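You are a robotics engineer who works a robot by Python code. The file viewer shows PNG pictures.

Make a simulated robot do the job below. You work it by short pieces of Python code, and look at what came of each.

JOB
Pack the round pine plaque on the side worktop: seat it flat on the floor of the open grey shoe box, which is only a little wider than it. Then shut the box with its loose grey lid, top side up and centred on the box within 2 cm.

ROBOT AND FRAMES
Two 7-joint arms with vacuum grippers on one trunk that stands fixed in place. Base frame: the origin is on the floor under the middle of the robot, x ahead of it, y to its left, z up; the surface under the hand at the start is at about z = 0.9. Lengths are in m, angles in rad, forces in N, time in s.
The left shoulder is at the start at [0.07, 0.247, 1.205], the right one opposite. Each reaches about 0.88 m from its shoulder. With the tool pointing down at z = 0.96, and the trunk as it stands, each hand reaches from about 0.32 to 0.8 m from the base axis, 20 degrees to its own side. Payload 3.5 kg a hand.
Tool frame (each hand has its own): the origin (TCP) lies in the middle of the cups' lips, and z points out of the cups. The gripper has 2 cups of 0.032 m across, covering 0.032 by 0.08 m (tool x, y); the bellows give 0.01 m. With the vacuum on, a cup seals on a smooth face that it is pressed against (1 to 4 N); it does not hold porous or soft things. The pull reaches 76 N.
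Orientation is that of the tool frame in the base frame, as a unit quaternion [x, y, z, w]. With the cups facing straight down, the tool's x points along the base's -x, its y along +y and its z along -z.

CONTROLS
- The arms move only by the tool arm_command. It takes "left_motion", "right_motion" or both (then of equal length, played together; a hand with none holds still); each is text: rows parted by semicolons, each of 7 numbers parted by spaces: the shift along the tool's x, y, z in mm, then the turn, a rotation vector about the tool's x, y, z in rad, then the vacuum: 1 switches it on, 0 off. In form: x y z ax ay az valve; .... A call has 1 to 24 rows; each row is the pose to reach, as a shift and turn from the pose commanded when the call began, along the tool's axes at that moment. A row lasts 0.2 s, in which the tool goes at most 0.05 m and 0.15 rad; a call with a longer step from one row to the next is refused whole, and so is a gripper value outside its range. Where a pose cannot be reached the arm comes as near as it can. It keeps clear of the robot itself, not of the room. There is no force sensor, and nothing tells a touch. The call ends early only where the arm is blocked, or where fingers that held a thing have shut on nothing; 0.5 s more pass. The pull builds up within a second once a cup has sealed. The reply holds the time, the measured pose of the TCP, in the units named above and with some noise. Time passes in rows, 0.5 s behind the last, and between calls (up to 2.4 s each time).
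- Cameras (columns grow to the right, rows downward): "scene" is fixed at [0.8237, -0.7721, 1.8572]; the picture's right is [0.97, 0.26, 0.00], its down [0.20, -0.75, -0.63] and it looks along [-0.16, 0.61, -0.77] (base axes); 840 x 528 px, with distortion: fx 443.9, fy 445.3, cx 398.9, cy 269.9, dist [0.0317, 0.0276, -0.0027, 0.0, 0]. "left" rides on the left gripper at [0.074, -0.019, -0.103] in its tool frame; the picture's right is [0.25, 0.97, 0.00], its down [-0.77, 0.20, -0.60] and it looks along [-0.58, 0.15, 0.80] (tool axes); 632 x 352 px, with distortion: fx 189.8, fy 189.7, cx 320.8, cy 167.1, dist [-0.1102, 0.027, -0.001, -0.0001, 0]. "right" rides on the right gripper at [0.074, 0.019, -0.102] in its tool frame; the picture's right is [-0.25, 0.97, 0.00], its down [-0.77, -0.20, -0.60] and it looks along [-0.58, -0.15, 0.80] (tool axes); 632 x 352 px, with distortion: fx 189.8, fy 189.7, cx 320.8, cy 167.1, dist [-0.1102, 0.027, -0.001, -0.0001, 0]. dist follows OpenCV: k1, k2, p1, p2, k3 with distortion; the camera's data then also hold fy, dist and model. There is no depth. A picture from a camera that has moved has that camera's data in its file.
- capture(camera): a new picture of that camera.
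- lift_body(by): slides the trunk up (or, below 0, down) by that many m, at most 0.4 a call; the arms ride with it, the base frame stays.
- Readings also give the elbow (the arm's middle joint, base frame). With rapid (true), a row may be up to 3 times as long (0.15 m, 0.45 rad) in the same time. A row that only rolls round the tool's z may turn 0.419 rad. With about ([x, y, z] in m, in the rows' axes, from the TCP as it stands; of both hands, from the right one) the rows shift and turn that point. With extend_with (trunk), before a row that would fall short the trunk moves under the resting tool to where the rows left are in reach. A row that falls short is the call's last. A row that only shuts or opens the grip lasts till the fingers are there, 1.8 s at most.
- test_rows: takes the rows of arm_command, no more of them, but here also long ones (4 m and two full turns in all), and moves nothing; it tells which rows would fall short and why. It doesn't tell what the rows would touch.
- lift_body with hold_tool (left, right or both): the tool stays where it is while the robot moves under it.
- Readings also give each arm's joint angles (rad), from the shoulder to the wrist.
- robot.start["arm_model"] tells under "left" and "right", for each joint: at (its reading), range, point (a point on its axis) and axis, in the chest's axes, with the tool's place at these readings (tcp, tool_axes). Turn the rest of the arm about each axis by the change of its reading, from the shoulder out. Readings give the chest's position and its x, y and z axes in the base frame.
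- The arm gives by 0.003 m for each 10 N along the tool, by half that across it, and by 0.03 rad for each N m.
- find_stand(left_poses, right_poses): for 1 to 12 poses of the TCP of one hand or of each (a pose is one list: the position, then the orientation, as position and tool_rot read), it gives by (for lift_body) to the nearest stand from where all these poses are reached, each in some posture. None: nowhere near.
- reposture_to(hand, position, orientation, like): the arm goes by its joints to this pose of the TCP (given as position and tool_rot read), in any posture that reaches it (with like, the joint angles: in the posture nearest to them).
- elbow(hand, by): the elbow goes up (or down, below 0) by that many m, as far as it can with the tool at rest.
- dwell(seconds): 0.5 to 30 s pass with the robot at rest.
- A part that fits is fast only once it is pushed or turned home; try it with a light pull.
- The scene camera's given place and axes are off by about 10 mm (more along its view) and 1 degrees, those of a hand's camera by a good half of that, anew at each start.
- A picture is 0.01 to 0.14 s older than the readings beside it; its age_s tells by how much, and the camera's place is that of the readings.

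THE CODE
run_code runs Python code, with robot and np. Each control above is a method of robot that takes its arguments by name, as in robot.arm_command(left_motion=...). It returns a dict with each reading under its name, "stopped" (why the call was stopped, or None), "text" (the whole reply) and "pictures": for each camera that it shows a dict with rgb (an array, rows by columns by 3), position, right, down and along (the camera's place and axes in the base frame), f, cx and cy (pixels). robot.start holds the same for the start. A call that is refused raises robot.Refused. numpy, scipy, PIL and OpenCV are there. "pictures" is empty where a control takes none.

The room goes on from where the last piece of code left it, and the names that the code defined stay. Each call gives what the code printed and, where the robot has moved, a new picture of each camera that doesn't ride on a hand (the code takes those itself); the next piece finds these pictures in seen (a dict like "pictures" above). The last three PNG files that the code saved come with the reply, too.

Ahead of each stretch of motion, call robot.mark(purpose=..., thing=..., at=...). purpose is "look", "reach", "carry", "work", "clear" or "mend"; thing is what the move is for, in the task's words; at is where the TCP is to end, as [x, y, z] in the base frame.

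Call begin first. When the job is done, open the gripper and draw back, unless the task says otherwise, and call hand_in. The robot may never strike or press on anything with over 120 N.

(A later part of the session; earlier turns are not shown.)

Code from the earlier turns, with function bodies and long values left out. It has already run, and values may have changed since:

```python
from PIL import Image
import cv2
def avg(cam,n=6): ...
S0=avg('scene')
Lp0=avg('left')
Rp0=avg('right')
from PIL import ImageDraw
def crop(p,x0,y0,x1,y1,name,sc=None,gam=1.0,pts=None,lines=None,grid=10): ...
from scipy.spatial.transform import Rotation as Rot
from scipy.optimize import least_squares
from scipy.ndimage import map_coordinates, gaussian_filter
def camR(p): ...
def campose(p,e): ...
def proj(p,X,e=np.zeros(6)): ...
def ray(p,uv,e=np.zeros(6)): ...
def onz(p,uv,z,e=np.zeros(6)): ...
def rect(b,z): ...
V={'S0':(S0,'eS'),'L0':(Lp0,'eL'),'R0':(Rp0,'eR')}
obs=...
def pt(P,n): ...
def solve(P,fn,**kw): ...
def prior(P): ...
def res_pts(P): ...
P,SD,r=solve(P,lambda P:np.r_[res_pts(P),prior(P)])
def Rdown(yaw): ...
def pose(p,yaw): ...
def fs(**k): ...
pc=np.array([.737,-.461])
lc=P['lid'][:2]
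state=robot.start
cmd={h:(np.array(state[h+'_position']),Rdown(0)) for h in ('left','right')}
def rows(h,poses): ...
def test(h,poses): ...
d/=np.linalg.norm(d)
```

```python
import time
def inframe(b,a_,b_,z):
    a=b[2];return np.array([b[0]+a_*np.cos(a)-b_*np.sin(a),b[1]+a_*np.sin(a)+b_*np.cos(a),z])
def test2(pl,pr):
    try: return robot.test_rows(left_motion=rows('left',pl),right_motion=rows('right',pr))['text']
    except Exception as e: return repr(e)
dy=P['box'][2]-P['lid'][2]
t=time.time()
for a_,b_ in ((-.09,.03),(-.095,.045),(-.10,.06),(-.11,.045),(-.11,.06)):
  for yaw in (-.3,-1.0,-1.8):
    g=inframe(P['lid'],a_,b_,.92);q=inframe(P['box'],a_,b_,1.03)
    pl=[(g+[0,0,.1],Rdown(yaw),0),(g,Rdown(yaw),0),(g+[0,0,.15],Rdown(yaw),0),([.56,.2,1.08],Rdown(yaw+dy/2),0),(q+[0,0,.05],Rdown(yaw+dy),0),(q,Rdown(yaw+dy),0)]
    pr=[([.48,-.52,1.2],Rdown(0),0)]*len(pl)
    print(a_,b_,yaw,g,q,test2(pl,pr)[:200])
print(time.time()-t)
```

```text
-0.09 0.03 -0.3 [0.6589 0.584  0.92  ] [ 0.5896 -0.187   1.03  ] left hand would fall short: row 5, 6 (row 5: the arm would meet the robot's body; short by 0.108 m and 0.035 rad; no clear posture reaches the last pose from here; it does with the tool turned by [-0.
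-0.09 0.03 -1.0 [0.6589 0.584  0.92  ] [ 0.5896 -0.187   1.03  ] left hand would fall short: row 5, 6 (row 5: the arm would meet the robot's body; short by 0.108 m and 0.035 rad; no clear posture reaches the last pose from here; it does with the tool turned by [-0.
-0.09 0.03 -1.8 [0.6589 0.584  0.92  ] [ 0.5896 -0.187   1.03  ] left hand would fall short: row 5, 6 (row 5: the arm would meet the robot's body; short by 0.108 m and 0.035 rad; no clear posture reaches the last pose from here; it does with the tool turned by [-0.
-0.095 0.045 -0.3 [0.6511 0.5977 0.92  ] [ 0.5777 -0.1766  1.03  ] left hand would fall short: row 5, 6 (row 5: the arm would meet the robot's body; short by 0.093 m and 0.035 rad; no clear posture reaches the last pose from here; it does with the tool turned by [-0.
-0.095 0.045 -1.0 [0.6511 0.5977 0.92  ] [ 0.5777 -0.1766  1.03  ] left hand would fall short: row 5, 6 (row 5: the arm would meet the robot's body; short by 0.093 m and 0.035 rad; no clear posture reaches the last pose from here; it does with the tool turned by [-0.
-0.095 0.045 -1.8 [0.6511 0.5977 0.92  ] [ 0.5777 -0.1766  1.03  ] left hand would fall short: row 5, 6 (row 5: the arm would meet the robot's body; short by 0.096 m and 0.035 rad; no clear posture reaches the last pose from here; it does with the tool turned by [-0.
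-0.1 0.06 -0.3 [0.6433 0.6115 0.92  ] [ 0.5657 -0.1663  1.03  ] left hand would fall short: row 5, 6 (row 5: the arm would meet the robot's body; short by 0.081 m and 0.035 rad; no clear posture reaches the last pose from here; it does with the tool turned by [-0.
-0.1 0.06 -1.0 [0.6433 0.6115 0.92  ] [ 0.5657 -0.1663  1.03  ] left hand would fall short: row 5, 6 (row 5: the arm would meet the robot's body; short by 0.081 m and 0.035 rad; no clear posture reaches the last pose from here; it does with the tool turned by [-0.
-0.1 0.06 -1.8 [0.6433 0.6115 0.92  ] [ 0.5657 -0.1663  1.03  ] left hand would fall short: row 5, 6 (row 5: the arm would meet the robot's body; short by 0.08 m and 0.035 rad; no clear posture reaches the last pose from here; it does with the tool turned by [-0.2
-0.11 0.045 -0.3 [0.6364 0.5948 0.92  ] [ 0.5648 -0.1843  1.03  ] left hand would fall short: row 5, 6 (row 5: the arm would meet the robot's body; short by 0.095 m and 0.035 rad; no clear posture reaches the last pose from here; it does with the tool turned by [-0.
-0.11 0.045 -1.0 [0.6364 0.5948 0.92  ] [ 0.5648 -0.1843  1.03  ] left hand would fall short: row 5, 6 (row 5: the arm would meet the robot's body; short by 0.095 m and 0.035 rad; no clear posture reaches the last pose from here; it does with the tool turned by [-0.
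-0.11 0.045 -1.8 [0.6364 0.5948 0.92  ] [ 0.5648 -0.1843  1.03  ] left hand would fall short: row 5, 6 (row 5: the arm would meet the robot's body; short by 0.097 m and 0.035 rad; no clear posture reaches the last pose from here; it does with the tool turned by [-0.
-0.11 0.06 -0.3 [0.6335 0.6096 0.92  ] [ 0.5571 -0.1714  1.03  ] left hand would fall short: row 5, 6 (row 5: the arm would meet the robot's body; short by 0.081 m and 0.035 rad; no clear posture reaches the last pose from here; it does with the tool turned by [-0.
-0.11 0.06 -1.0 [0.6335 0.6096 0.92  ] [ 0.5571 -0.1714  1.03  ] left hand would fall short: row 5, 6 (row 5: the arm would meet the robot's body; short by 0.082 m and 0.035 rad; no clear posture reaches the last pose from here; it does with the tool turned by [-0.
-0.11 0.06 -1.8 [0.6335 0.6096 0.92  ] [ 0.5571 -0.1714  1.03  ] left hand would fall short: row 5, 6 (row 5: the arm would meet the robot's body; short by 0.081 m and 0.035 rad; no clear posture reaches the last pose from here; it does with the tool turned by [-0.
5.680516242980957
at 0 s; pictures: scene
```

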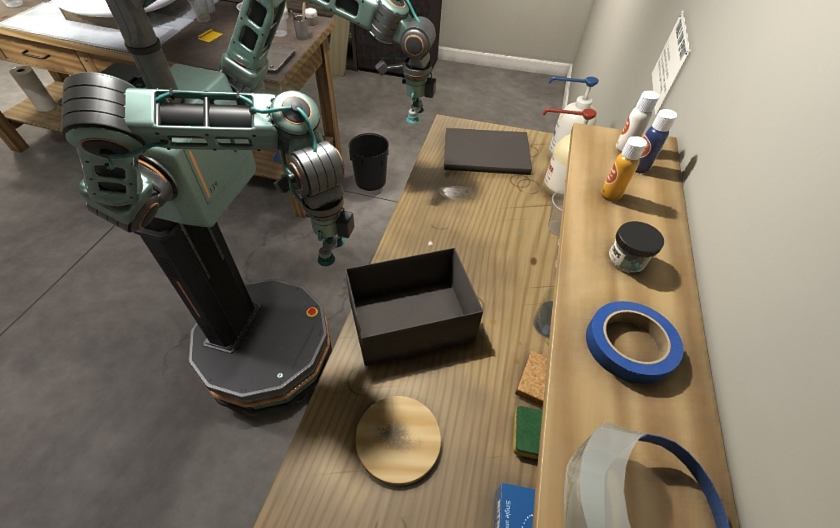

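```python
AM=robot.start['arm_model']
def fk(h,q,zc=1.2045):
    m=AM[h];R=np.eye(3);t=np.zeros(3);pts=[]
    for i in range(7):
        p=np.array(m['point'][i]);pts.append(R@p+t+[0,0,zc])
        Ri=Rot.from_rotvec(np.array(m['axis'][i])*(q[i]-m['at'][i])).as_matrix()
        t=t+R@(p-Ri@p);R=R@Ri
    return R@np.array(m['tcp'])+t+[0,0,zc],R@np.array(m['tool_axes']).T,np.array(pts)
def ik(h,p,R,zc=1.2045,q0=None,mg=.03):
    m=AM[h];rg=np.array(m['range']);q0=np.array(m['at'] if q0 is None else q0)
    def f(q):
        a,b,_=fk(h,q,zc);return np.r_[a-p,.3*Rot.from_matrix(b@R.as_matrix().T).as_rotvec(),.002*(q-q0)]
    r=least_squares(f,np.clip(q0,rg[:,0]+mg+1e-4,rg[:,1]-mg-1e-4),bounds=(rg[:,0]+mg,rg[:,1]-mg));return r.x,np.linalg.norm(r.fun[:6])
for a_,b_ in ((-.09,.03),(-.095,.045),(-.10,.06),(-.11,.06)):
    g=inframe(P['lid'],a_,b_,.92);q=inframe(P['box'],a_,b_,1.03)
    print(a_,b_,ik('left',g,Rdown(-1.8),1.17),ik('left',q,Rdown(-1.8+dy)),sep='\n   ')
```

```text
-0.09
   0.03
   (array([ 1.7109,  0.536 , -0.2237,  0.4265, -0.4681, -1.2318, -1.9138]), np.float64(0.000180676014908376))
   (array([ 1.952 , -0.3714,  1.1134,  0.9113,  1.1466, -0.6133, -1.6492]), np.float64(0.06006873361216009))
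-0.095
   0.045
   (array([ 1.7106,  0.5596, -0.2245,  0.4224, -0.4657, -1.2344, -1.9389]), np.float64(0.00018527598873267927))
   (array([ 1.9506, -0.3714,  1.1356,  0.9191,  1.192 , -0.6028, -1.6636]), np.float64(0.048821130847599))
-0.1
   0.06
   (array([ 1.7081,  0.5836, -0.2207,  0.4142, -0.4568, -1.2403, -1.9694]), np.float64(0.0001945777165313515))
   (array([ 1.9482, -0.3714,  1.1588,  0.9265,  1.2378, -0.5909, -1.6775]), np.float64(0.03761024838703949))
-0.11
   0.06
   (array([ 1.7614,  0.5726, -0.3322,  0.5099, -0.5938, -1.1607, -1.8635]), np.float64(0.00011600343606070199))
   (array([ 1.9374, -0.3714,  1.2023,  0.9362,  1.2697, -0.5541, -1.6757]), np.float64(0.03740103136802159))
at 0 s; pictures: none, as the robot has not moved
```

```python
from scipy.spatial.transform import Slerp
def path(h,via,R1,v,n=None,rad=.05,step=.045,rs=(0,1)):
    p0,R0_=cmd[h];W=[p0]+[np.array(x,float) for x in via];pts=[W[0]]
    for i in range(1,len(W)-1):
        a,b,c=W[i-1:i+2];la=np.linalg.norm(b-a);lb=np.linalg.norm(c-b)
        ra=min(rad,la*(.5 if i>1 else .9));rb=min(rad,lb*(.5 if i<len(W)-2 else .9))
        s=b+(a-b)/la*ra;e=b+(c-b)/lb*rb
        pts+=[(1-t)**2*s+2*t*(1-t)*b+t*t*e for t in np.linspace(0,1,15)]
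    pts=np.array(pts+[W[-1]]);s=np.r_[0,np.cumsum(np.linalg.norm(np.diff(pts,axis=0),axis=1))]
    rv=(R0_.inv()*R1).as_rotvec()
    for m in range(n or 2,40):
        w=np.minimum(1,np.minimum(np.arange(1,m+1),np.arange(m,0,-1))/2.8);u=np.cumsum(w)/w.sum()
        ur=np.clip((u-rs[0])/(rs[1]-rs[0]),0,1)
        if np.diff(np.r_[0,u]).max()*s[-1]<=step and np.diff(np.r_[0,ur]).max()*np.linalg.norm(rv)<=.14: break
    return [(np.array([np.interp(a*s[-1],s,pts[:,k]) for k in range(3)]),R0_*Rot.from_rotvec(rv*b),v) for a,b in zip(u,ur)]
def go(h,poses,check=True):
    global state
    if check:
        t=test(h,poses)
        if 'every row' not in t: print('NOT MOVED',t);return False
    state=robot.arm_command(**{h+'_motion':rows(h,poses)})
    cmd[h]=(np.array(poses[-1][0]),poses[-1][1])
    print(len(poses),'rows; stopped',state['stopped'],'pos',state[h+'_position'],'err',np.array(state[h+'_position'])-cmd[h][0],'rot err',(Rot.from_quat(state[h+'_tool_rot'])*cmd[h][1].inv()).as_rotvec())
    print(' q',state[h+'_joint angles'],'elbow',state[h+'_elbow'],'chest',state['chest position'])
    return state['stopped'] is None
YAW=.535
d=pc-[.07,-.247];d/=np.linalg.norm(d);gp=pc-.03*d
tg=[float(gp[0]),float(gp[1]),1.0]
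robot.mark(purpose='reach',thing='round pine plaque',at=[tg[0],tg[1],.912])
go('right',path('right',[[gp[0]-.01,gp[1]+.01,1.1],tg],Rdown(YAW),0,rad=.09))
print(state['text'])
R1=avg('right');S1=avg('scene')
crop(R1,0,0,632,352,'a.png',gam=.7,grid=50)
```

```text
10 rows; stopped None pos [0.7069, -0.4524, 0.9997] err [-0.0015 -0.0006 -0.0003] rot err [ 0.0025 -0.0014 -0.0004]
 q [1.868, 0.302, 0.098, 0.63, 0.489, -1.185, -1.255] elbow [0.4064, -0.3499, 1.2736] chest [-0.0001, -0.0005, 1.2045]
clock: 2.5
left_position: [0.5731, 0.2568, 1.2088]
left_tool_rot: [0.0, 1.0, -0.001, 0.0]
left_joint angles: [2.679, 0.003, -0.026, 1.541, -0.019, -1.138, -0.007]
left_elbow: [0.2562, 0.2463, 1.5129]
right_position: [0.7069, -0.4524, 0.9997]
right_tool_rot: [-0.264, 0.964, 0.001, 0.001]
right_joint angles: [1.868, 0.302, 0.098, 0.63, 0.489, -1.185, -1.255]
right_elbow: [0.4064, -0.3499, 1.2736]
right joints allow a turn about the tool's z of: [4.538, -2.793]
trunk travel left (down, up): [-0.701, 0.139]
chest position: [-0.0001, -0.0005, 1.2045]
chest axes: [[1.0, 0.0, -0.0001], [0.0, 1.0, 0.0002], [0.0001, -0.0002, 1.0]]
at 2 s; pictures: scene, a.png
```

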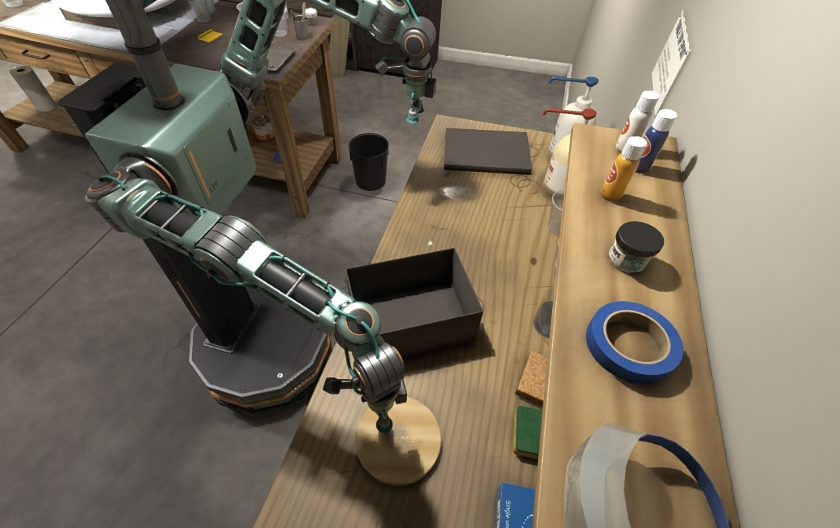

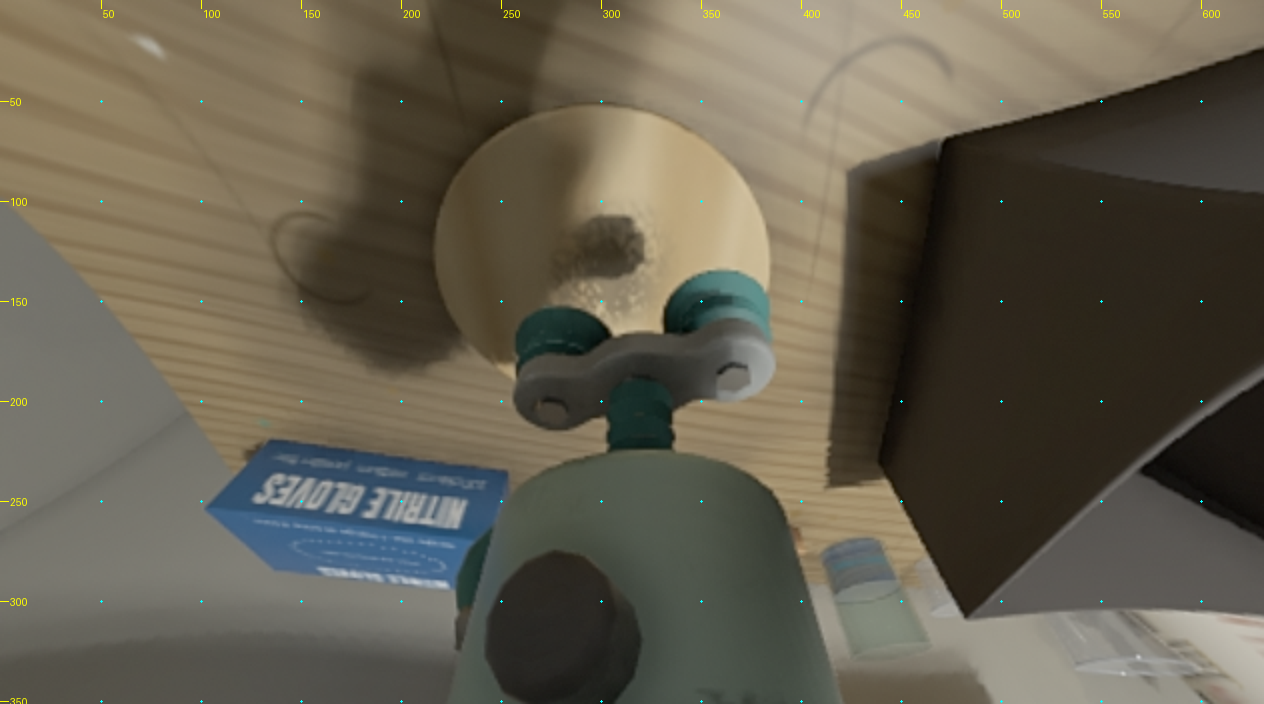

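```python
V['R1']=(R1,'eR');V['S1']=(S1,'eS')
P['pl']=np.array([.737,-.461,.089,.012])
obs+=[('R1','bb3',470.5,68.5),('R1','bb2',438.5,230.5),('R1','bt2',483,309),('R1','m7',73.5,22.5),('R0','m7',191.6,163.2)]
P['m7']=onz(Rp0,(191.6,163.2),.9)[0,:2]
def curve(P,n,t):
    t=np.asarray(t,float)
    if n[0] in('pt','pb'):
        c=P['pl'];return np.stack([c[0]+c[2]*np.cos(t),c[1]+c[2]*np.sin(t),0*t+P['z'][0]+(c[3] if n[0]=='pt' else 0)],1)
    a=pt(P,n[0]);b=pt(P,n[1]);return a+(b-a)*t[:,None]
def find_edges(view,n,t0,t1,N,w=2.5,thr=2.5,sign=0):
    p,e=V[view];t=np.linspace(t0,t1,N);uv=proj(p,curve(P,n,t),P[e]);tg=proj(p,curve(P,n,t+1e-3),P[e])-uv
    tg/=np.linalg.norm(tg,axis=1)[:,None];nr=np.stack([-tg[:,1],tg[:,0]],1);s=np.arange(-w-1,w+1.01,.1);out=[]
    H,W_=p['rgb'].shape[:2]
    if 'sm' not in p: p['sm']=gaussian_filter(p['rgb'].astype(float),(.6,.6,0))
    for ti,a,g,m in zip(t,uv,tg,nr):
        if not(4<a[0]<W_-5 and 4<a[1]<H-5): continue
        Q=a+s[:,None,None]*m+np.array([-1,0,1.])[None,:,None]*g
        pr=np.stack([map_coordinates(p['sm'][...,c],[Q[...,1],Q[...,0]],order=1).mean(1) for c in range(3)],1)
        gr=np.gradient(gaussian_filter(pr,(4,0),mode='nearest'),.1,axis=0)
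        G=np.linalg.norm(gr,axis=1) if sign==0 else sign*gr.sum(1)/1.73
        i=10+np.argmax(G[10:-10])
        if G[i]>thr and 10<i<len(s)-11: out.append([ti,*(a+s[i]*m),*m])
    return (view,n,np.array(out).reshape(-1,5))
def res_e1(P,E):
    view,n,o=E;p,e=V[view]
    return ((proj(p,curve(P,n,o[:,0]),P[e])-o[:,1:3])*o[:,3:5]).sum(1)
def res_edges(P): return np.concatenate([res_e1(P,E)/.3*min(1,np.sqrt((8 if E[1][0] in('pt','pb') else 3)/len(E[2]))) for E in EE if len(E[2])])
P,SD,r=solve(P,lambda P:np.r_[res_pts(P),prior(P),(P['pl']-[.737,-.461,.089,.012])/.02])
def loop(b,z): return np.concatenate([np.linspace(rect(b,z)[i],rect(b,z)[(i+1)%4],20) for i in range(4)])
def circ(n): return curve(P,(n,),np.linspace(0,6.2832,80))
print(P['z'],P['box'],P['eR'])
spec=[('S0',('pt',),-1.3,1.9,30),('S0',('pt',),2.6,5.0,25),('R1',('pt',),2.0,5.7,50)]
EE=[find_edges(*s,w=6 if s[0]=='R1' else 3) for s in spec]
P,SD,r=solve(P,lambda P:np.r_[res_pts(P),res_edges(P),prior(P)],loss='soft_l1')
for k in ('eS','eR','z','box','pl'): print(k,P[k],SD[k])
crop(R1,200,35,400,200,'a.png',pts=EE[2][2][:,1:3],lines=[proj(R1,circ('pt'),P['eR'])],grid=20)
def ortho(p,e,c,z,half,name,n=800,marks=(),gam=1):
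    g=np.linspace(-half,half,n);X,Y=np.meshgrid(g,-g)
    uv=proj(p,np.stack([c[0]+X.ravel(),c[1]+Y.ravel(),0*X.ravel()+z],1),e).reshape(n,n,2).astype(np.float32)
    a=cv2.remap(p['rgb'].astype(np.float32),uv[...,0],uv[...,1],cv2.INTER_CUBIC)
    im=Image.fromarray((np.clip(a/255,0,1)**gam*255).astype(np.uint8));d=ImageDraw.Draw(im);k=n/2/half
    for x,y,r_ in marks:
        u=n/2+(x-c[0])*k;v=n/2-(y-c[1])*k;d.ellipse([u-r_*k,v-r_*k,u+r_*k,v+r_*k],outline=(255,0,0))
    im.save(name)
c=P['pl'];mk=[(c[0],c[1],r_) for r_ in (.001,.02,.04,.06,c[2])]
ortho(R1,P['eR'],c,P['z'][0]+c[3],.1,'b.png',marks=mk);ortho(S0,P['eS'],c,P['z'][0]+c[3],.1,'c.png',marks=mk)
```

```text
[0.9025] [ 0.685  -0.1607  0.5411  0.2757  0.1974  0.128 ] [0.0033 0.001  0.008  0.01   0.014  0.0029]
eS [ 0.0101 -0.0075  0.0056 -0.004  -0.0146 -0.0241] [0.0055 0.0057 0.0058 0.0037 0.0046 0.0046]
eR [0.0027 0.0008 0.0094 0.0104 0.0158 0.0015] [0.0027 0.0031 0.0048 0.0033 0.0046 0.0043]
z [0.901] [0.0044]
box [ 0.6852 -0.1607  0.5426  0.2759  0.1974  0.1283] [0.0026 0.0021 0.0054 0.0014 0.001  0.0012]
pl [ 0.7414 -0.4568  0.0887  0.0164] [0.0032 0.0021 0.0006 0.0021]
at 2 s; pictures: a.png, b.png, c.png
```

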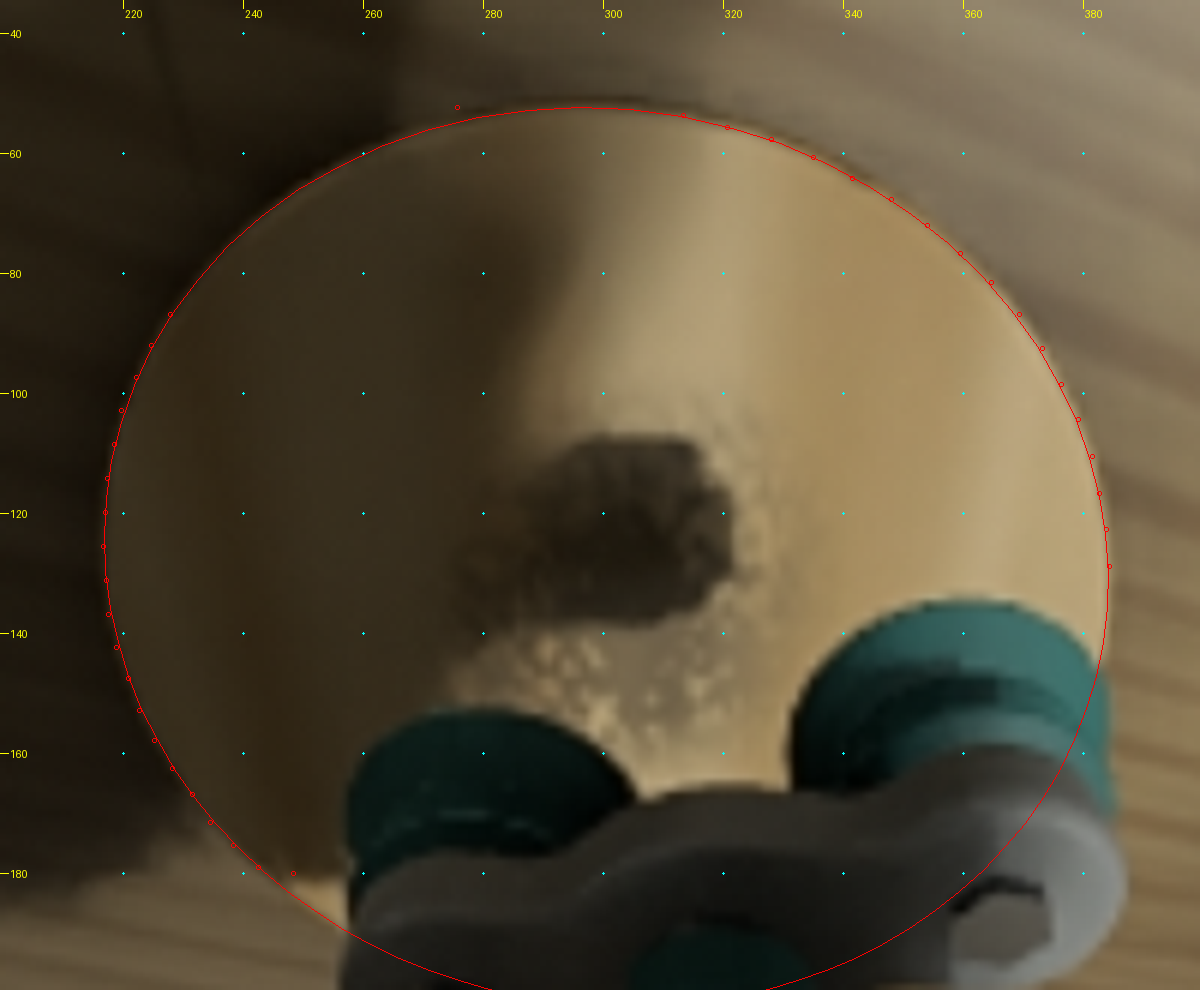

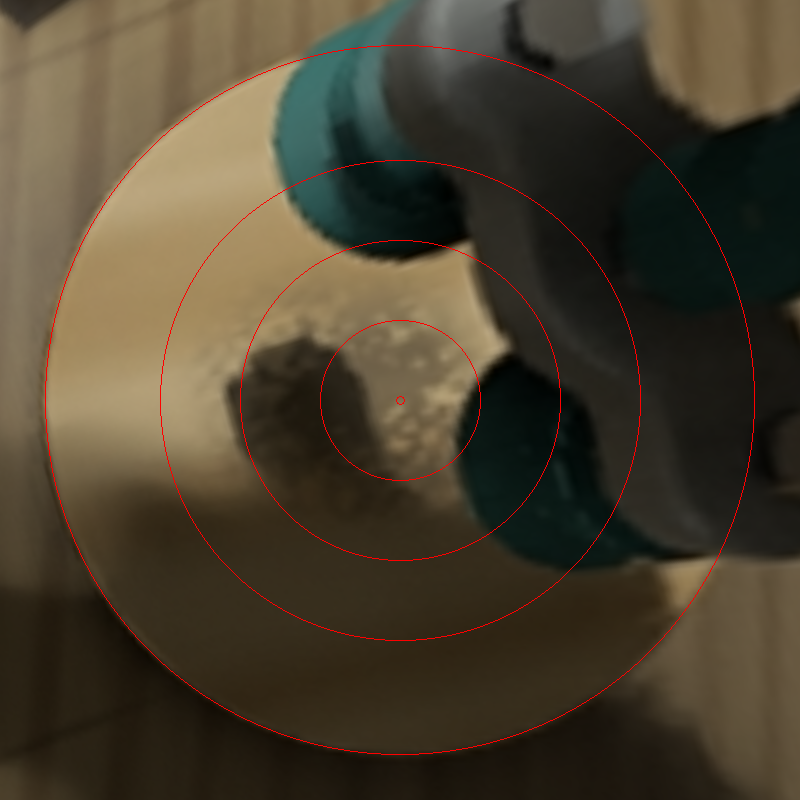

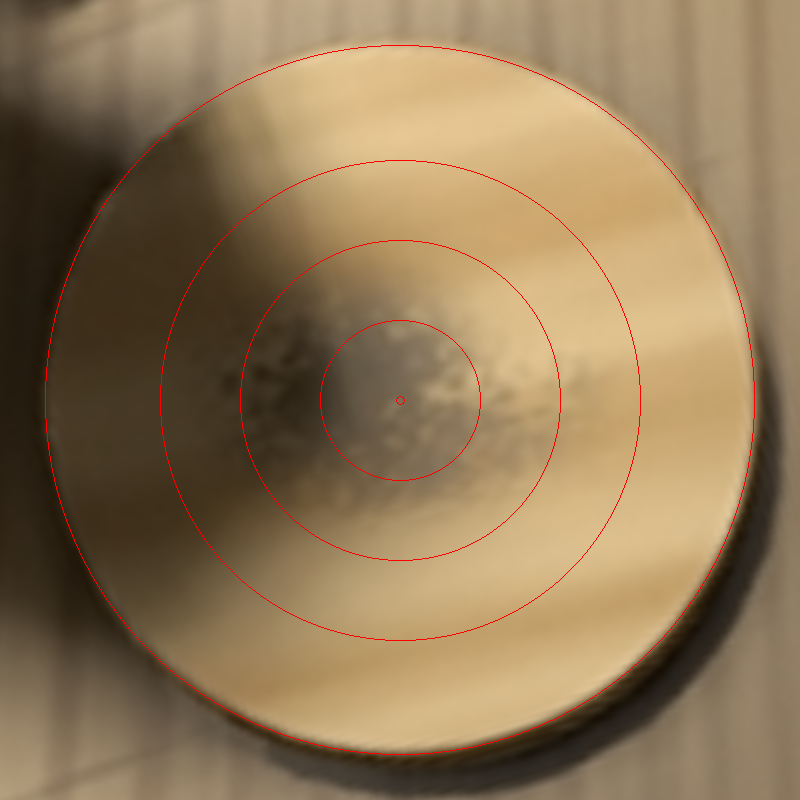

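```python
CAMT={'right':(np.array([.074,.019,-.102]),),'left':(np.array([.074,-.019,-.103]),)}
def toolpose(st,h): return np.array(st[h+'_position']),Rot.from_quat(st[h+'_tool_rot'])
tp,tR=toolpose(state,'right')
print(tR.inv().apply(R1['position']-tp),tR.inv().as_matrix()@camR(R1))
tp,tR=toolpose(robot.start,'right')
print(tR.inv().apply(Rp0['position']-tp),tR.inv().as_matrix()@camR(Rp0))
tp,tR=toolpose(robot.start,'left')
print(tR.inv().apply(Lp0['position']-tp),tR.inv().as_matrix()@camR(Lp0))
for i in range(3):
    x=robot.capture(camera='right');print(x.keys(),x['pictures']['right']['position'],x['pictures']['right']['along'])
def cupcirc(st,h,s,z=0,r_=.016):
    tp,tR=toolpose(st,h);t=np.linspace(0,6.2832,60)
    return tp+tR.apply(np.stack([r_*np.cos(t),s*.024+r_*np.sin(t),0*t+z],1))
crop(R1,245,120,400,230,'a.png',gam=.6,lines=[proj(R1,cupcirc(state,'right',s),P['eR']) for s in (1,-1)])
crop(R1,245,120,400,230,'b.png',gam=.6,lines=[proj(R1,cupcirc(state,'right',s)) for s in (1,-1)])
crop(S1,315,350,425,445,'c.png',gam=.6,lines=[proj(S1,cupcirc(state,'right',s),P['eS']) for s in (1,-1)])
```

```text
[ 0.0744  0.0211 -0.1017] [[-0.2518 -0.7706 -0.5855]
 [ 0.9678 -0.1997 -0.1534]
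 [ 0.0013 -0.6053  0.796 ]]
[ 0.0745  0.0215 -0.1016] [[-0.2513 -0.7713 -0.5848]
 [ 0.9679 -0.1991 -0.1533]
 [ 0.0018 -0.6045  0.7966]]
[ 0.0731 -0.0215 -0.1024] [[ 0.253  -0.7709 -0.5846]
 [ 0.9675  0.1994  0.1557]
 [-0.0035 -0.605   0.7963]]
dict_keys(['stopped', 'text', 'taken', 'pictures']) [ 0.632  -0.4724  1.1012] [ 0.5831  0.1683 -0.7948]
dict_keys(['stopped', 'text', 'taken', 'pictures']) [ 0.632  -0.4724  1.1012] [ 0.5831  0.1683 -0.7948]
dict_keys(['stopped', 'text', 'taken', 'pictures']) [ 0.632  -0.4724  1.1012] [ 0.5831  0.1683 -0.7948]
at 2 s; pictures: a.png, b.png, c.png
```

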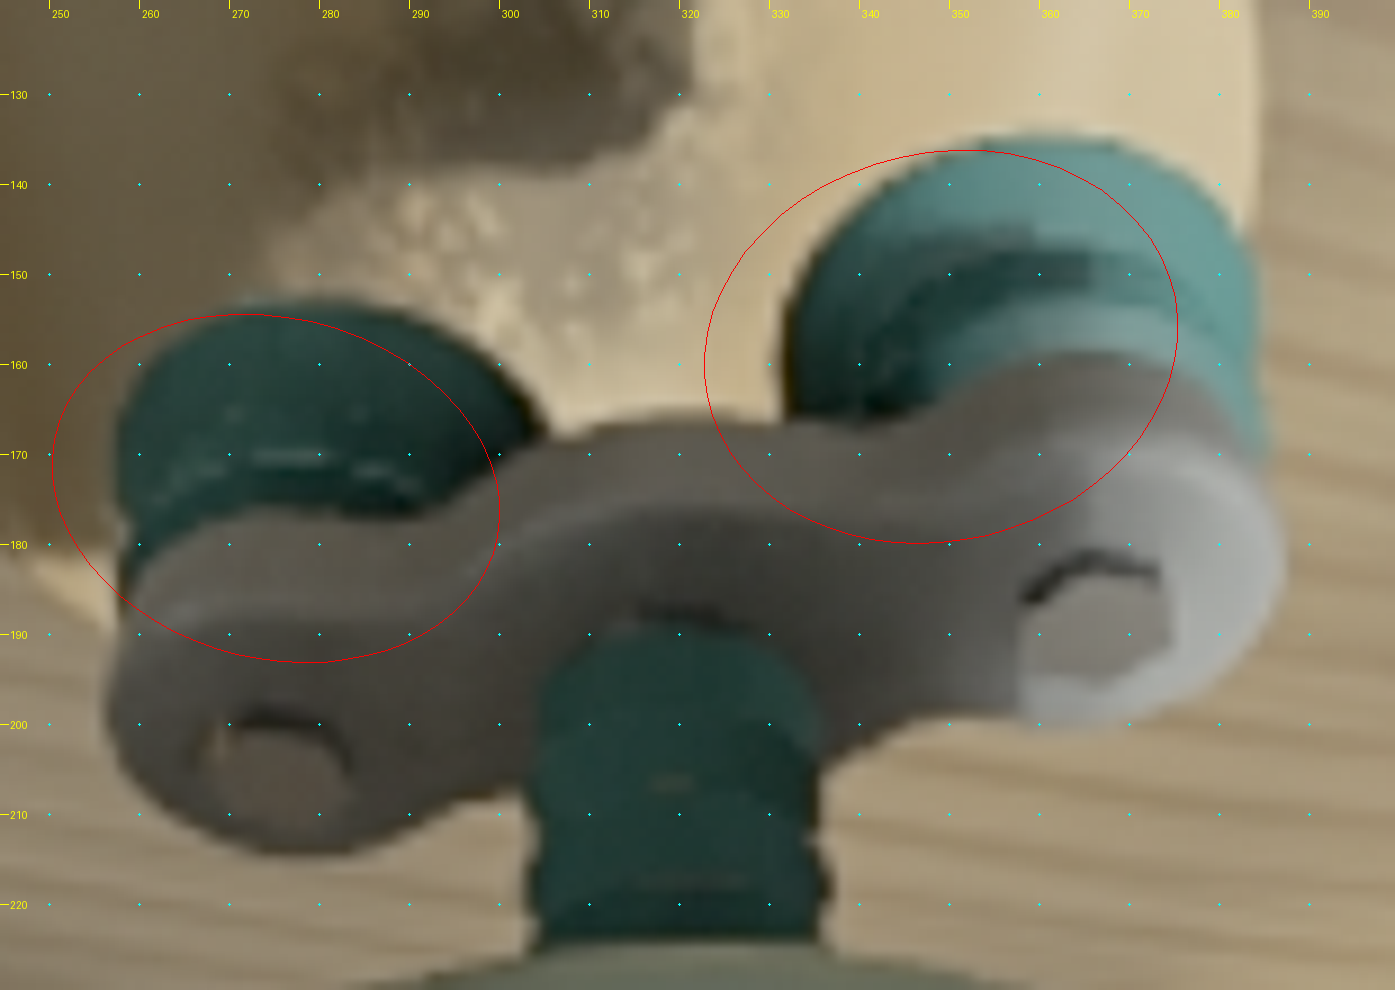

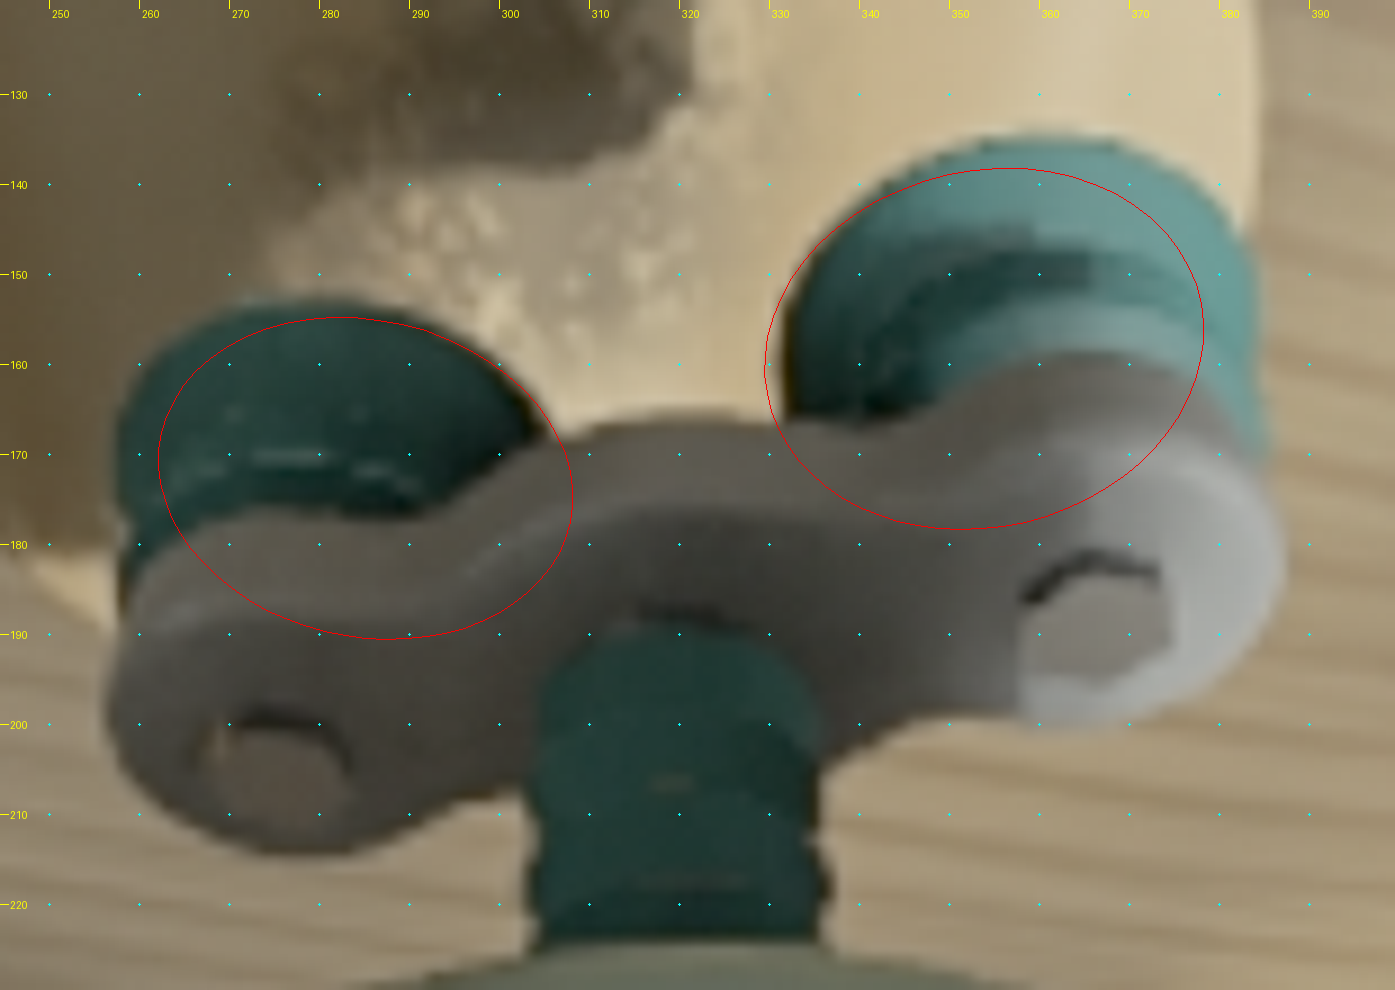

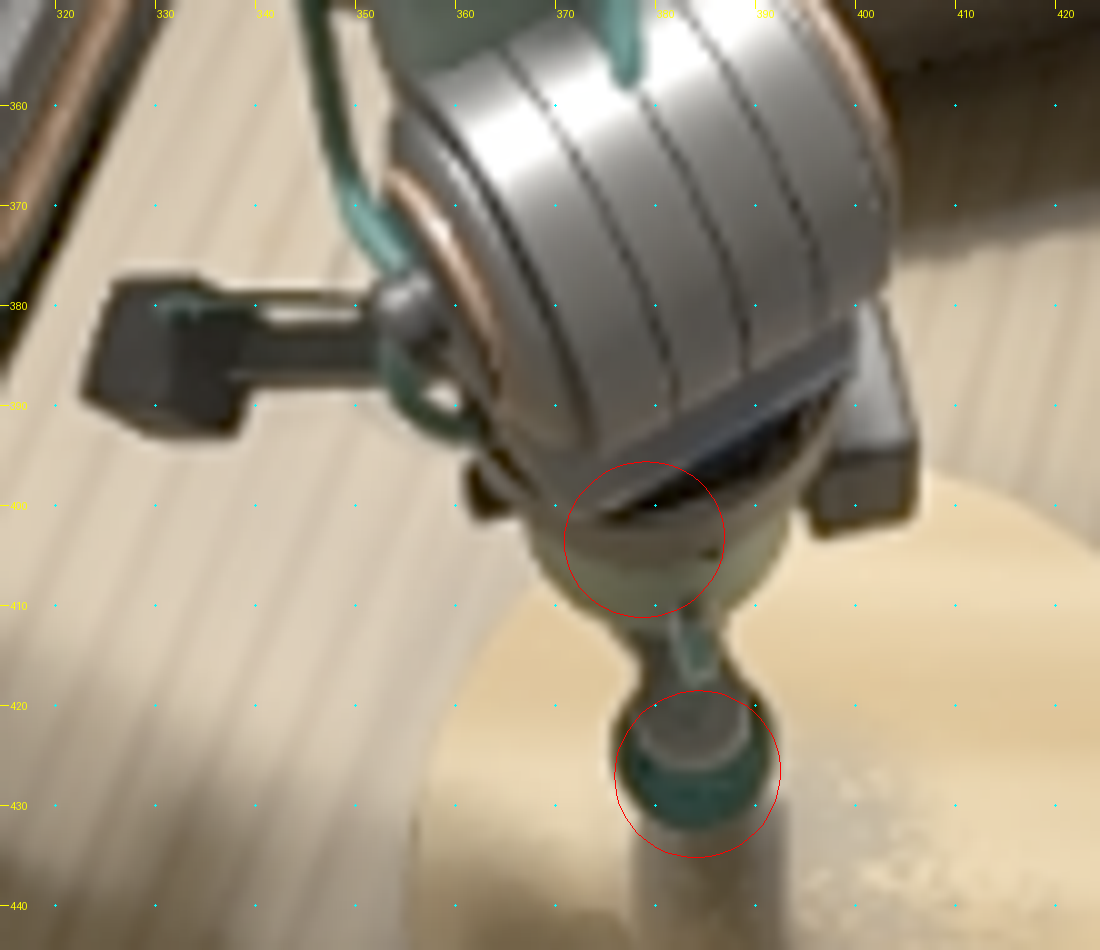

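```python
TP={'0R':toolpose(robot.start,'right'),'0L':toolpose(robot.start,'left'),'1R':toolpose(state,'right')}
P['cup']=np.array([.016,.024,0.])
def curve(P,n,t):
    t=np.asarray(t,float)
    if n[0] in('pt','pb'):
        c=P['pl'];return np.stack([c[0]+c[2]*np.cos(t),c[1]+c[2]*np.sin(t),0*t+P['z'][0]+(c[3] if n[0]=='pt' else 0)],1)
    if n[0]=='cup':
        tp,tR=TP[n[1]];r_,s,z=P['cup'];return tp+tR.apply(np.stack([r_*np.cos(t),n[2]*s+r_*np.sin(t),0*t+z],1))
    if n[0] in CURV: return CURV[n[0]](P,n,t)
    a=pt(P,n[0]);b=pt(P,n[1]);return a+(b-a)*t[:,None]
CURV={}
def manual(view,n,uvs):
    return (view,n,np.array(uvs,float))
MAN=[manual('R1',('cup','1R',1),[(331.3,160),(335,148),(345,138.7),(361,134.3),(375,137.7),(383.5,149)]),
     manual('R1',('cup','1R',-1),[(257.2,168),(262,158),(277,152.6),(292,155.7),(302,163)]),
     manual('S1',('cup','1R',-1),[(375.8,424),(378,430.2),(383.8,432.6),(389.7,430),(391.9,424)])]
def res_man(P):
    out=[]
    for view,n,uv in MAN:
        p,e=V[view];c=proj(p,curve(P,n,np.linspace(0,6.2832,200)),P[e])
        for q in uv:
            i=np.argmin(np.linalg.norm(c[:-1]-q,axis=1));t=c[i+1]-c[i];t/=np.linalg.norm(t);out.append(t[0]*(q-c[i])[1]-t[1]*(q-c[i])[0])
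    return np.array(out)/.5
def prior2(P): return np.r_[prior(P),(P['cup']-[.016,.024,0])/[.0005,.001,.003]]
P,SD,r=solve(P,lambda P:np.r_[res_pts(P),res_edges(P),res_man(P),prior2(P)],loss='soft_l1')
def show(ks=('eS','eL','eR','z','box','lid','pl','cup')):
    for k in ks: print(k,P[k],SD[k])
show();print(res_man(P))
crop(Lp0,245,120,400,230,'a.png',gam=.6,lines=[proj(Lp0,curve(P,('cup','0L',s),np.linspace(0,6.3,60)),P['eL']) for s in (1,-1)])
crop(S0,305,225,355,275,'b.png',gam=.6,sc=12,lines=[proj(S0,curve(P,('cup','0R',s),np.linspace(0,6.3,60)),P['eS']) for s in (1,-1)])
crop(S0,390,85,440,135,'c.png',gam=.6,sc=12,lines=[proj(S0,curve(P,('cup','0L',s),np.linspace(0,6.3,60)),P['eS']) for s in (1,-1)])
```

```text
eS [ 0.0115 -0.0036  0.0014 -0.0032 -0.0165 -0.0299] [0.0041 0.0042 0.0042 0.0034 0.0041 0.0031]
eL [ 0.004  -0.0011 -0.0048  0.0004 -0.0063 -0.0019] [0.0031 0.0028 0.0031 0.0041 0.0044 0.0031]
eR [-0.0026  0.0015  0.0103  0.0084  0.0202 -0.0024] [0.0004 0.0016 0.0022 0.0031 0.003  0.0033]
z [0.9009] [0.0028]
box [ 0.686  -0.1646  0.5497  0.2764  0.1979  0.1285] [0.001  0.0011 0.0032 0.0013 0.0009 0.001 ]
lid [0.7486 0.58   0.2061 0.2897 0.2109 0.0222] [0.0032 0.0046 0.0053 0.002  0.0023 0.0015]
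pl [ 0.7442 -0.4606  0.0888  0.0162] [0.0005 0.0004 0.0005 0.0018]
cup [0.0159 0.0244 0.0001] [0.0002 0.0003 0.0025]
[-0.565   0.1793  0.1727 -0.0939 -0.6374 -0.0813  0.8353 -0.5761 -0.1605  0.4129  0.2365  0.5808  0.6261  0.4151  0.0614 -0.0327]
at 2 s; pictures: a.png, b.png, c.png
```

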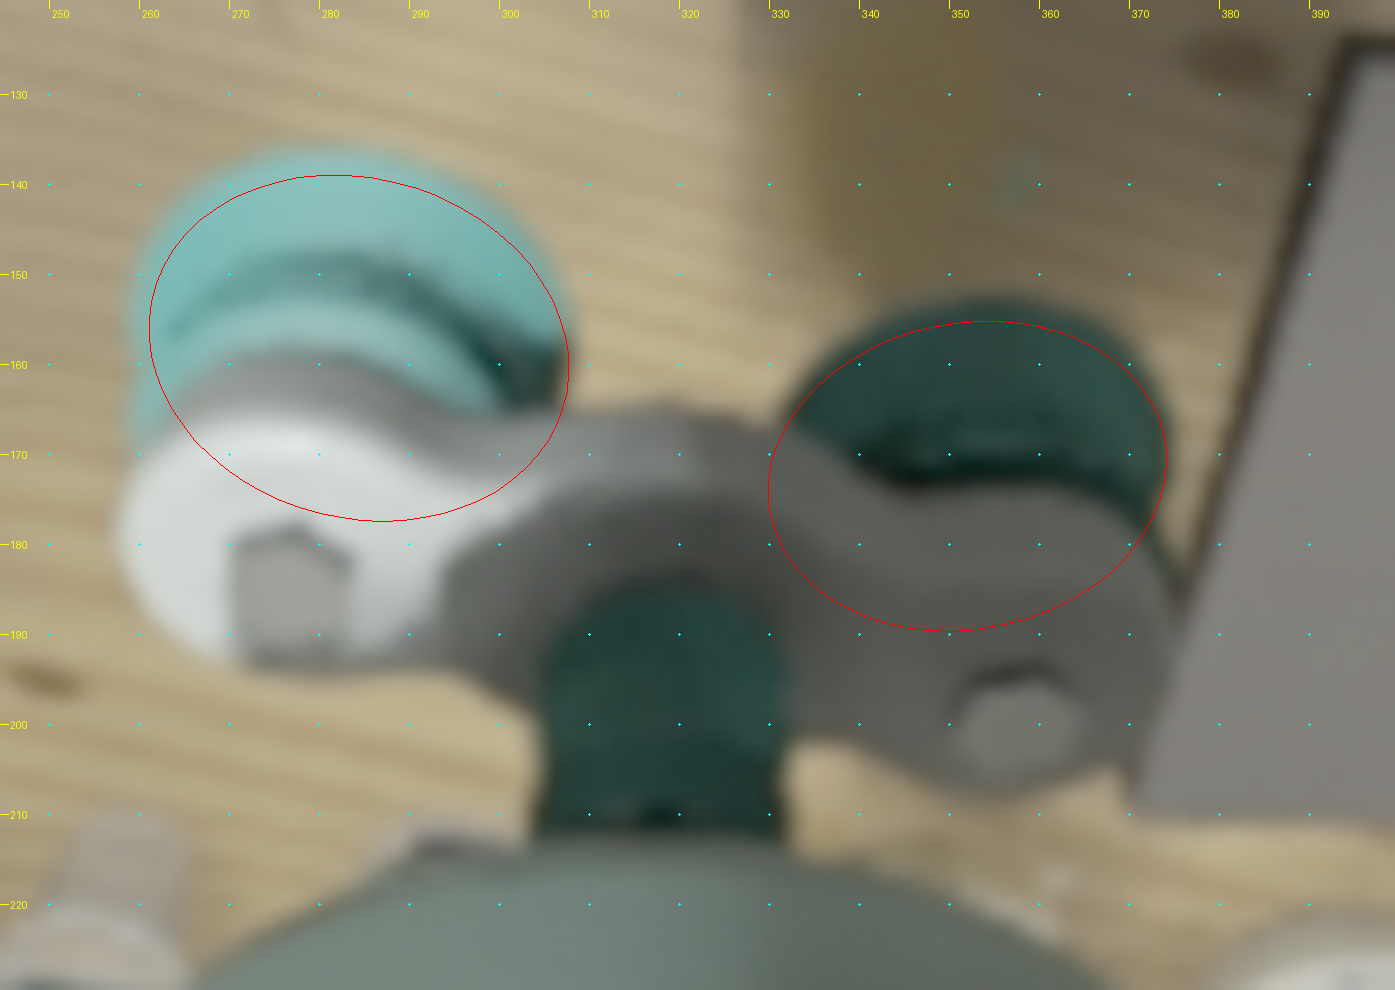

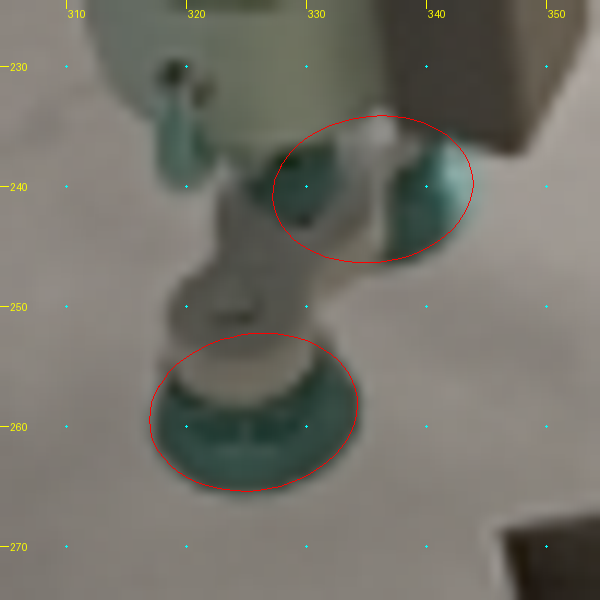

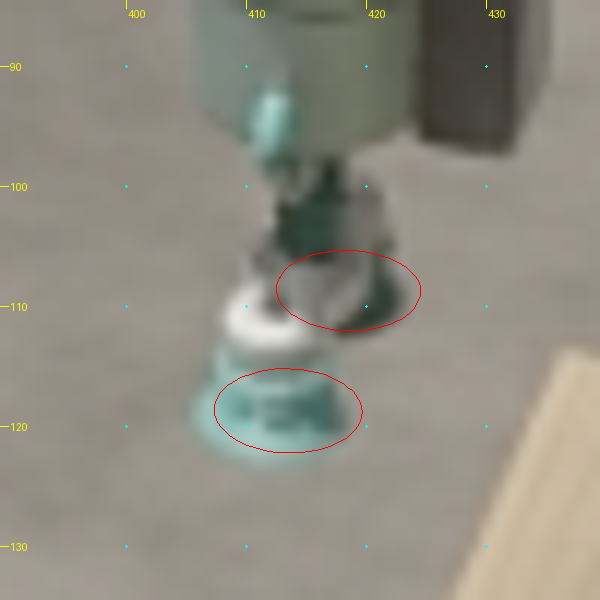

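```python
MAN+=[manual('L0',('cup','0L',-1),[(258.5,154),(263,142.5),(280,135.6),(296,140),(305,149),(308.3,159)]),
      manual('L0',('cup','0L',1),[(331,165),(340,156.3),(355,152.4),(369,157),(374.7,168)]),
      manual('S0',('cup','0R',-1),[(317,259.3),(325,265.7),(334.5,258.5)]),
      manual('S0',('cup','0L',-1),[(405.7,119),(412,122.9),(418.3,119.3)])]
def allres(P): return np.r_[res_pts(P),res_edges(P),res_man(P),prior2(P)]
P,SD,r=solve(P,allres,loss='soft_l1')
spec=[('S0',('pt',),-1.3,1.9,30),('S0',('pt',),2.6,5.0,25),('R1',('pt',),2.0,5.7,50)]
for v_,es in (('S0',['bt0 bt1','bt1 bt2','bt2 bt3','bt2 bb2','bb0 bb3 .5 .95','lt0 lt1','lt1 lt2','lt2 lt3','lt3 lt0 .3 .9']),
              ('R0',['bt0 bt1','bt1 bt2','bt2 bt3 .7 .95','bb3 bb0']),('R1',['bb2 bt2','bt2 bt1 .05 .6','bb3 bt3 .05 .5']),
              ('L0',['bb0 bb1 .3 .95','bt2 bt3 .2 .5','lt0 lt1','lt1 lt2'])):
    for e in es:
        w=e.split();spec.append((v_,(w[0],w[1]),*( [float(w[2]),float(w[3])] if len(w)>2 else [.08,.92]),20))
EE=[find_edges(*s,w=2) for s in spec]
P,SD,r=solve(P,allres,loss='soft_l1');show()
for E in EE:
    if len(E[2]): x=res_e1(P,E);print(E[0],E[1],len(x),round(x.mean(),2),round(x.std(),2))
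c=P['pl'];zt=P['z'][0]+c[3];print('top',zt)
GY=1.65;gp=c[:2]+[-.017,.051];print(gp,np.linalg.norm(gp-[.07,-.247]))
ty=Rdown(GY).apply([0,.024,0])[:2]
ortho(S0,P['eS'],c,zt,.1,'c.png',marks=[(*(gp+ty),.016),(*(gp-ty),.016),(c[0],c[1],c[2])],gam=.7)
pp=path('right',[[*gp,zt+.045],[*gp,zt-.004]],Rdown(GY),0,rad=.03,rs=(0,.78))
print(len(pp),test('right',pp))
```

```text
eS [ 0.0092 -0.0057  0.0009 -0.0053 -0.0134 -0.0273] [0.0024 0.0025 0.0023 0.0018 0.0024 0.0015]
eL [ 0.005   0.0004 -0.0022  0.0001 -0.012  -0.0016] [0.0004 0.0015 0.0021 0.0026 0.0022 0.0014]
eR [-0.0023  0.0009  0.0108  0.0054  0.0179 -0.0004] [0.0003 0.0015 0.002  0.0017 0.0017 0.0017]
z [0.9005] [0.0025]
box [ 0.6873 -0.1658  0.5444  0.2776  0.1967  0.1297] [0.0006 0.0005 0.0018 0.0005 0.0004 0.0006]
lid [0.7527 0.5781 0.2022 0.2915 0.2103 0.0223] [0.0015 0.0018 0.0035 0.0009 0.0011 0.0011]
pl [ 0.7443 -0.4606  0.0888  0.0168] [0.0005 0.0004 0.0003 0.001 ]
cup [0.0161 0.0243 0.0002] [0.0002 0.0002 0.0024]
S0 ('pt',) 30 -0.0 0.15
S0 ('pt',) 25 -0.11 0.17
R1 ('pt',) 50 0.05 0.2
S0 ('bt0', 'bt1') 20 -0.12 0.21
S0 ('bt1', 'bt2') 20 0.08 0.15
S0 ('bt2', 'bt3') 20 0.09 0.1
S0 ('bt2', 'bb2') 20 0.06 0.12
S0 ('bb0', 'bb3') 20 0.09 0.09
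S0 ('lt0', 'lt1') 20 -0.0 0.19
S0 ('lt1', 'lt2') 20 0.07 0.18
S0 ('lt2', 'lt3') 20 0.05 0.16
S0 ('lt3', 'lt0') 20 0.14 0.17
R0 ('bt0', 'bt1') 20 -0.1 0.11
R0 ('bt1', 'bt2') 20 -0.3 0.19
R0 ('bt2', 'bt3') 20 -0.08 0.13
R0 ('bb3', 'bb0') 20 0.0 0.11
R1 ('bb2', 'bt2') 20 -0.11 0.11
R1 ('bt2', 'bt1') 11 -0.22 0.23
R1 ('bb3', 'bt3') 4 0.12 0.23
L0 ('bb0', 'bb1') 20 0.05 0.1
L0 ('bt2', 'bt3') 19 0.05 0.15
L0 ('lt0', 'lt1') 20 0.03 0.19
L0 ('lt1', 'lt2') 20 0.08 0.27
top 0.9173218718930436
[ 0.7273 -0.4096] 0.677141672339073
13 every row is in reach
at 2 s; pictures: scene, c.png
```

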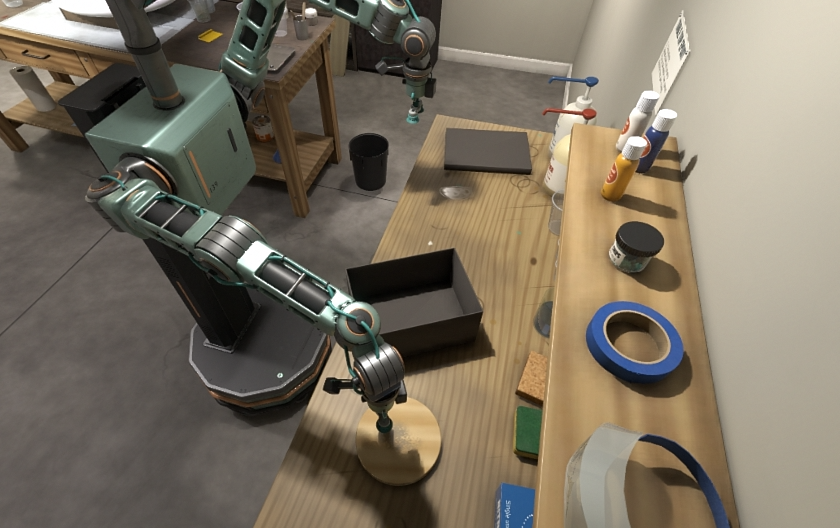

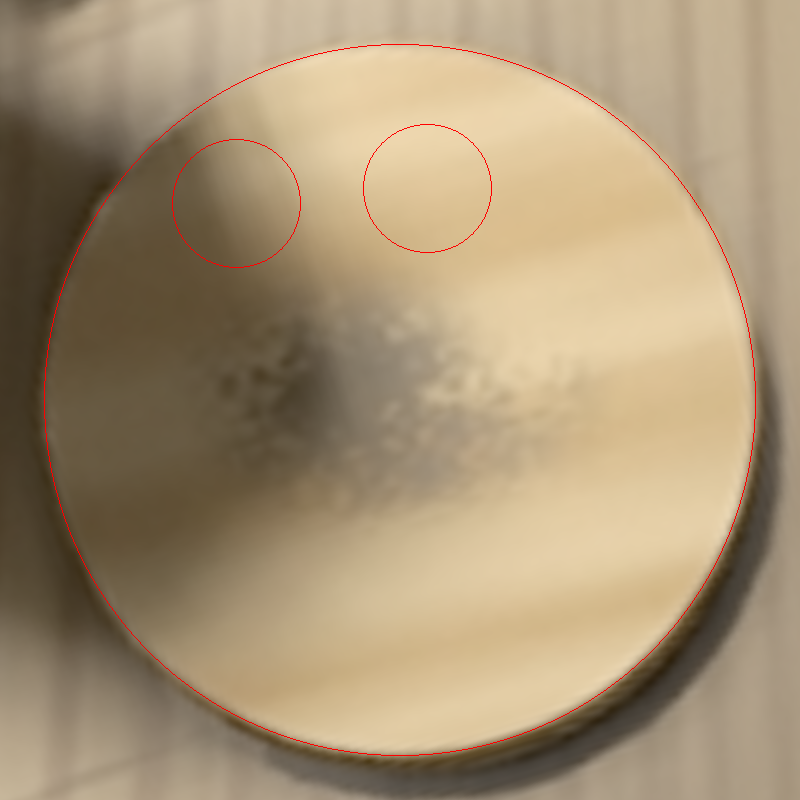

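```python
robot.mark(purpose='reach',thing='round pine plaque',at=[float(gp[0]),float(gp[1]),float(zt-.004)])
pp=pp[:-1]+[(pp[-1][0],pp[-1][1],1)]*3
go('right',pp)
R2=avg('right');S2=avg('scene');TP['2R']=toolpose(state,'right');V['R2']=(R2,'eR');V['S2']=(S2,'eS')
crop(R2,0,0,632,352,'a.png',gam=.7,grid=50,lines=[proj(R2,circ('pt'),P['eR'])])
crop(R2,245,120,400,230,'b.png',gam=.6,lines=[proj(R2,curve(P,('cup','2R',s),np.linspace(0,6.3,60)),P['eR']) for s in (1,-1)])
print(state['text'])
```

```text
15 rows; stopped None pos [0.7287, -0.4098, 0.9151] err [ 0.0014 -0.0002  0.0018] rot err [-0.0029  0.0027  0.0043]
 q [1.655, 0.243, -0.045, 0.475, -0.061, -1.18, -1.841] elbow [0.4176, -0.3335, 1.2018] chest [-0.0008, 0.0001, 1.2047]
clock: 5.6
left_position: [0.5725, 0.2575, 1.2089]
left_tool_rot: [0.0, 1.0, -0.001, 0.0]
left_joint angles: [2.679, 0.003, -0.026, 1.541, -0.019, -1.138, -0.007]
left_elbow: [0.2562, 0.2463, 1.5129]
right_position: [0.7287, -0.4098, 0.9151]
right_tool_rot: [0.736, -0.677, 0.0, 0.002]
right_joint angles: [1.655, 0.243, -0.045, 0.475, -0.061, -1.18, -1.841]
right_elbow: [0.4176, -0.3335, 1.2018]
right joints allow a turn about the tool's z of: [5.236, -1.571]
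trunk travel left (down, up): [-0.701, 0.139]
chest position: [-0.0008, 0.0001, 1.2047]
chest axes: [[1.0, -0.0001, 0.0004], [0.0001, 1.0, -0.0004], [-0.0004, 0.0004, 1.0]]
at 6 s; pictures: scene, a.png, b.png
```

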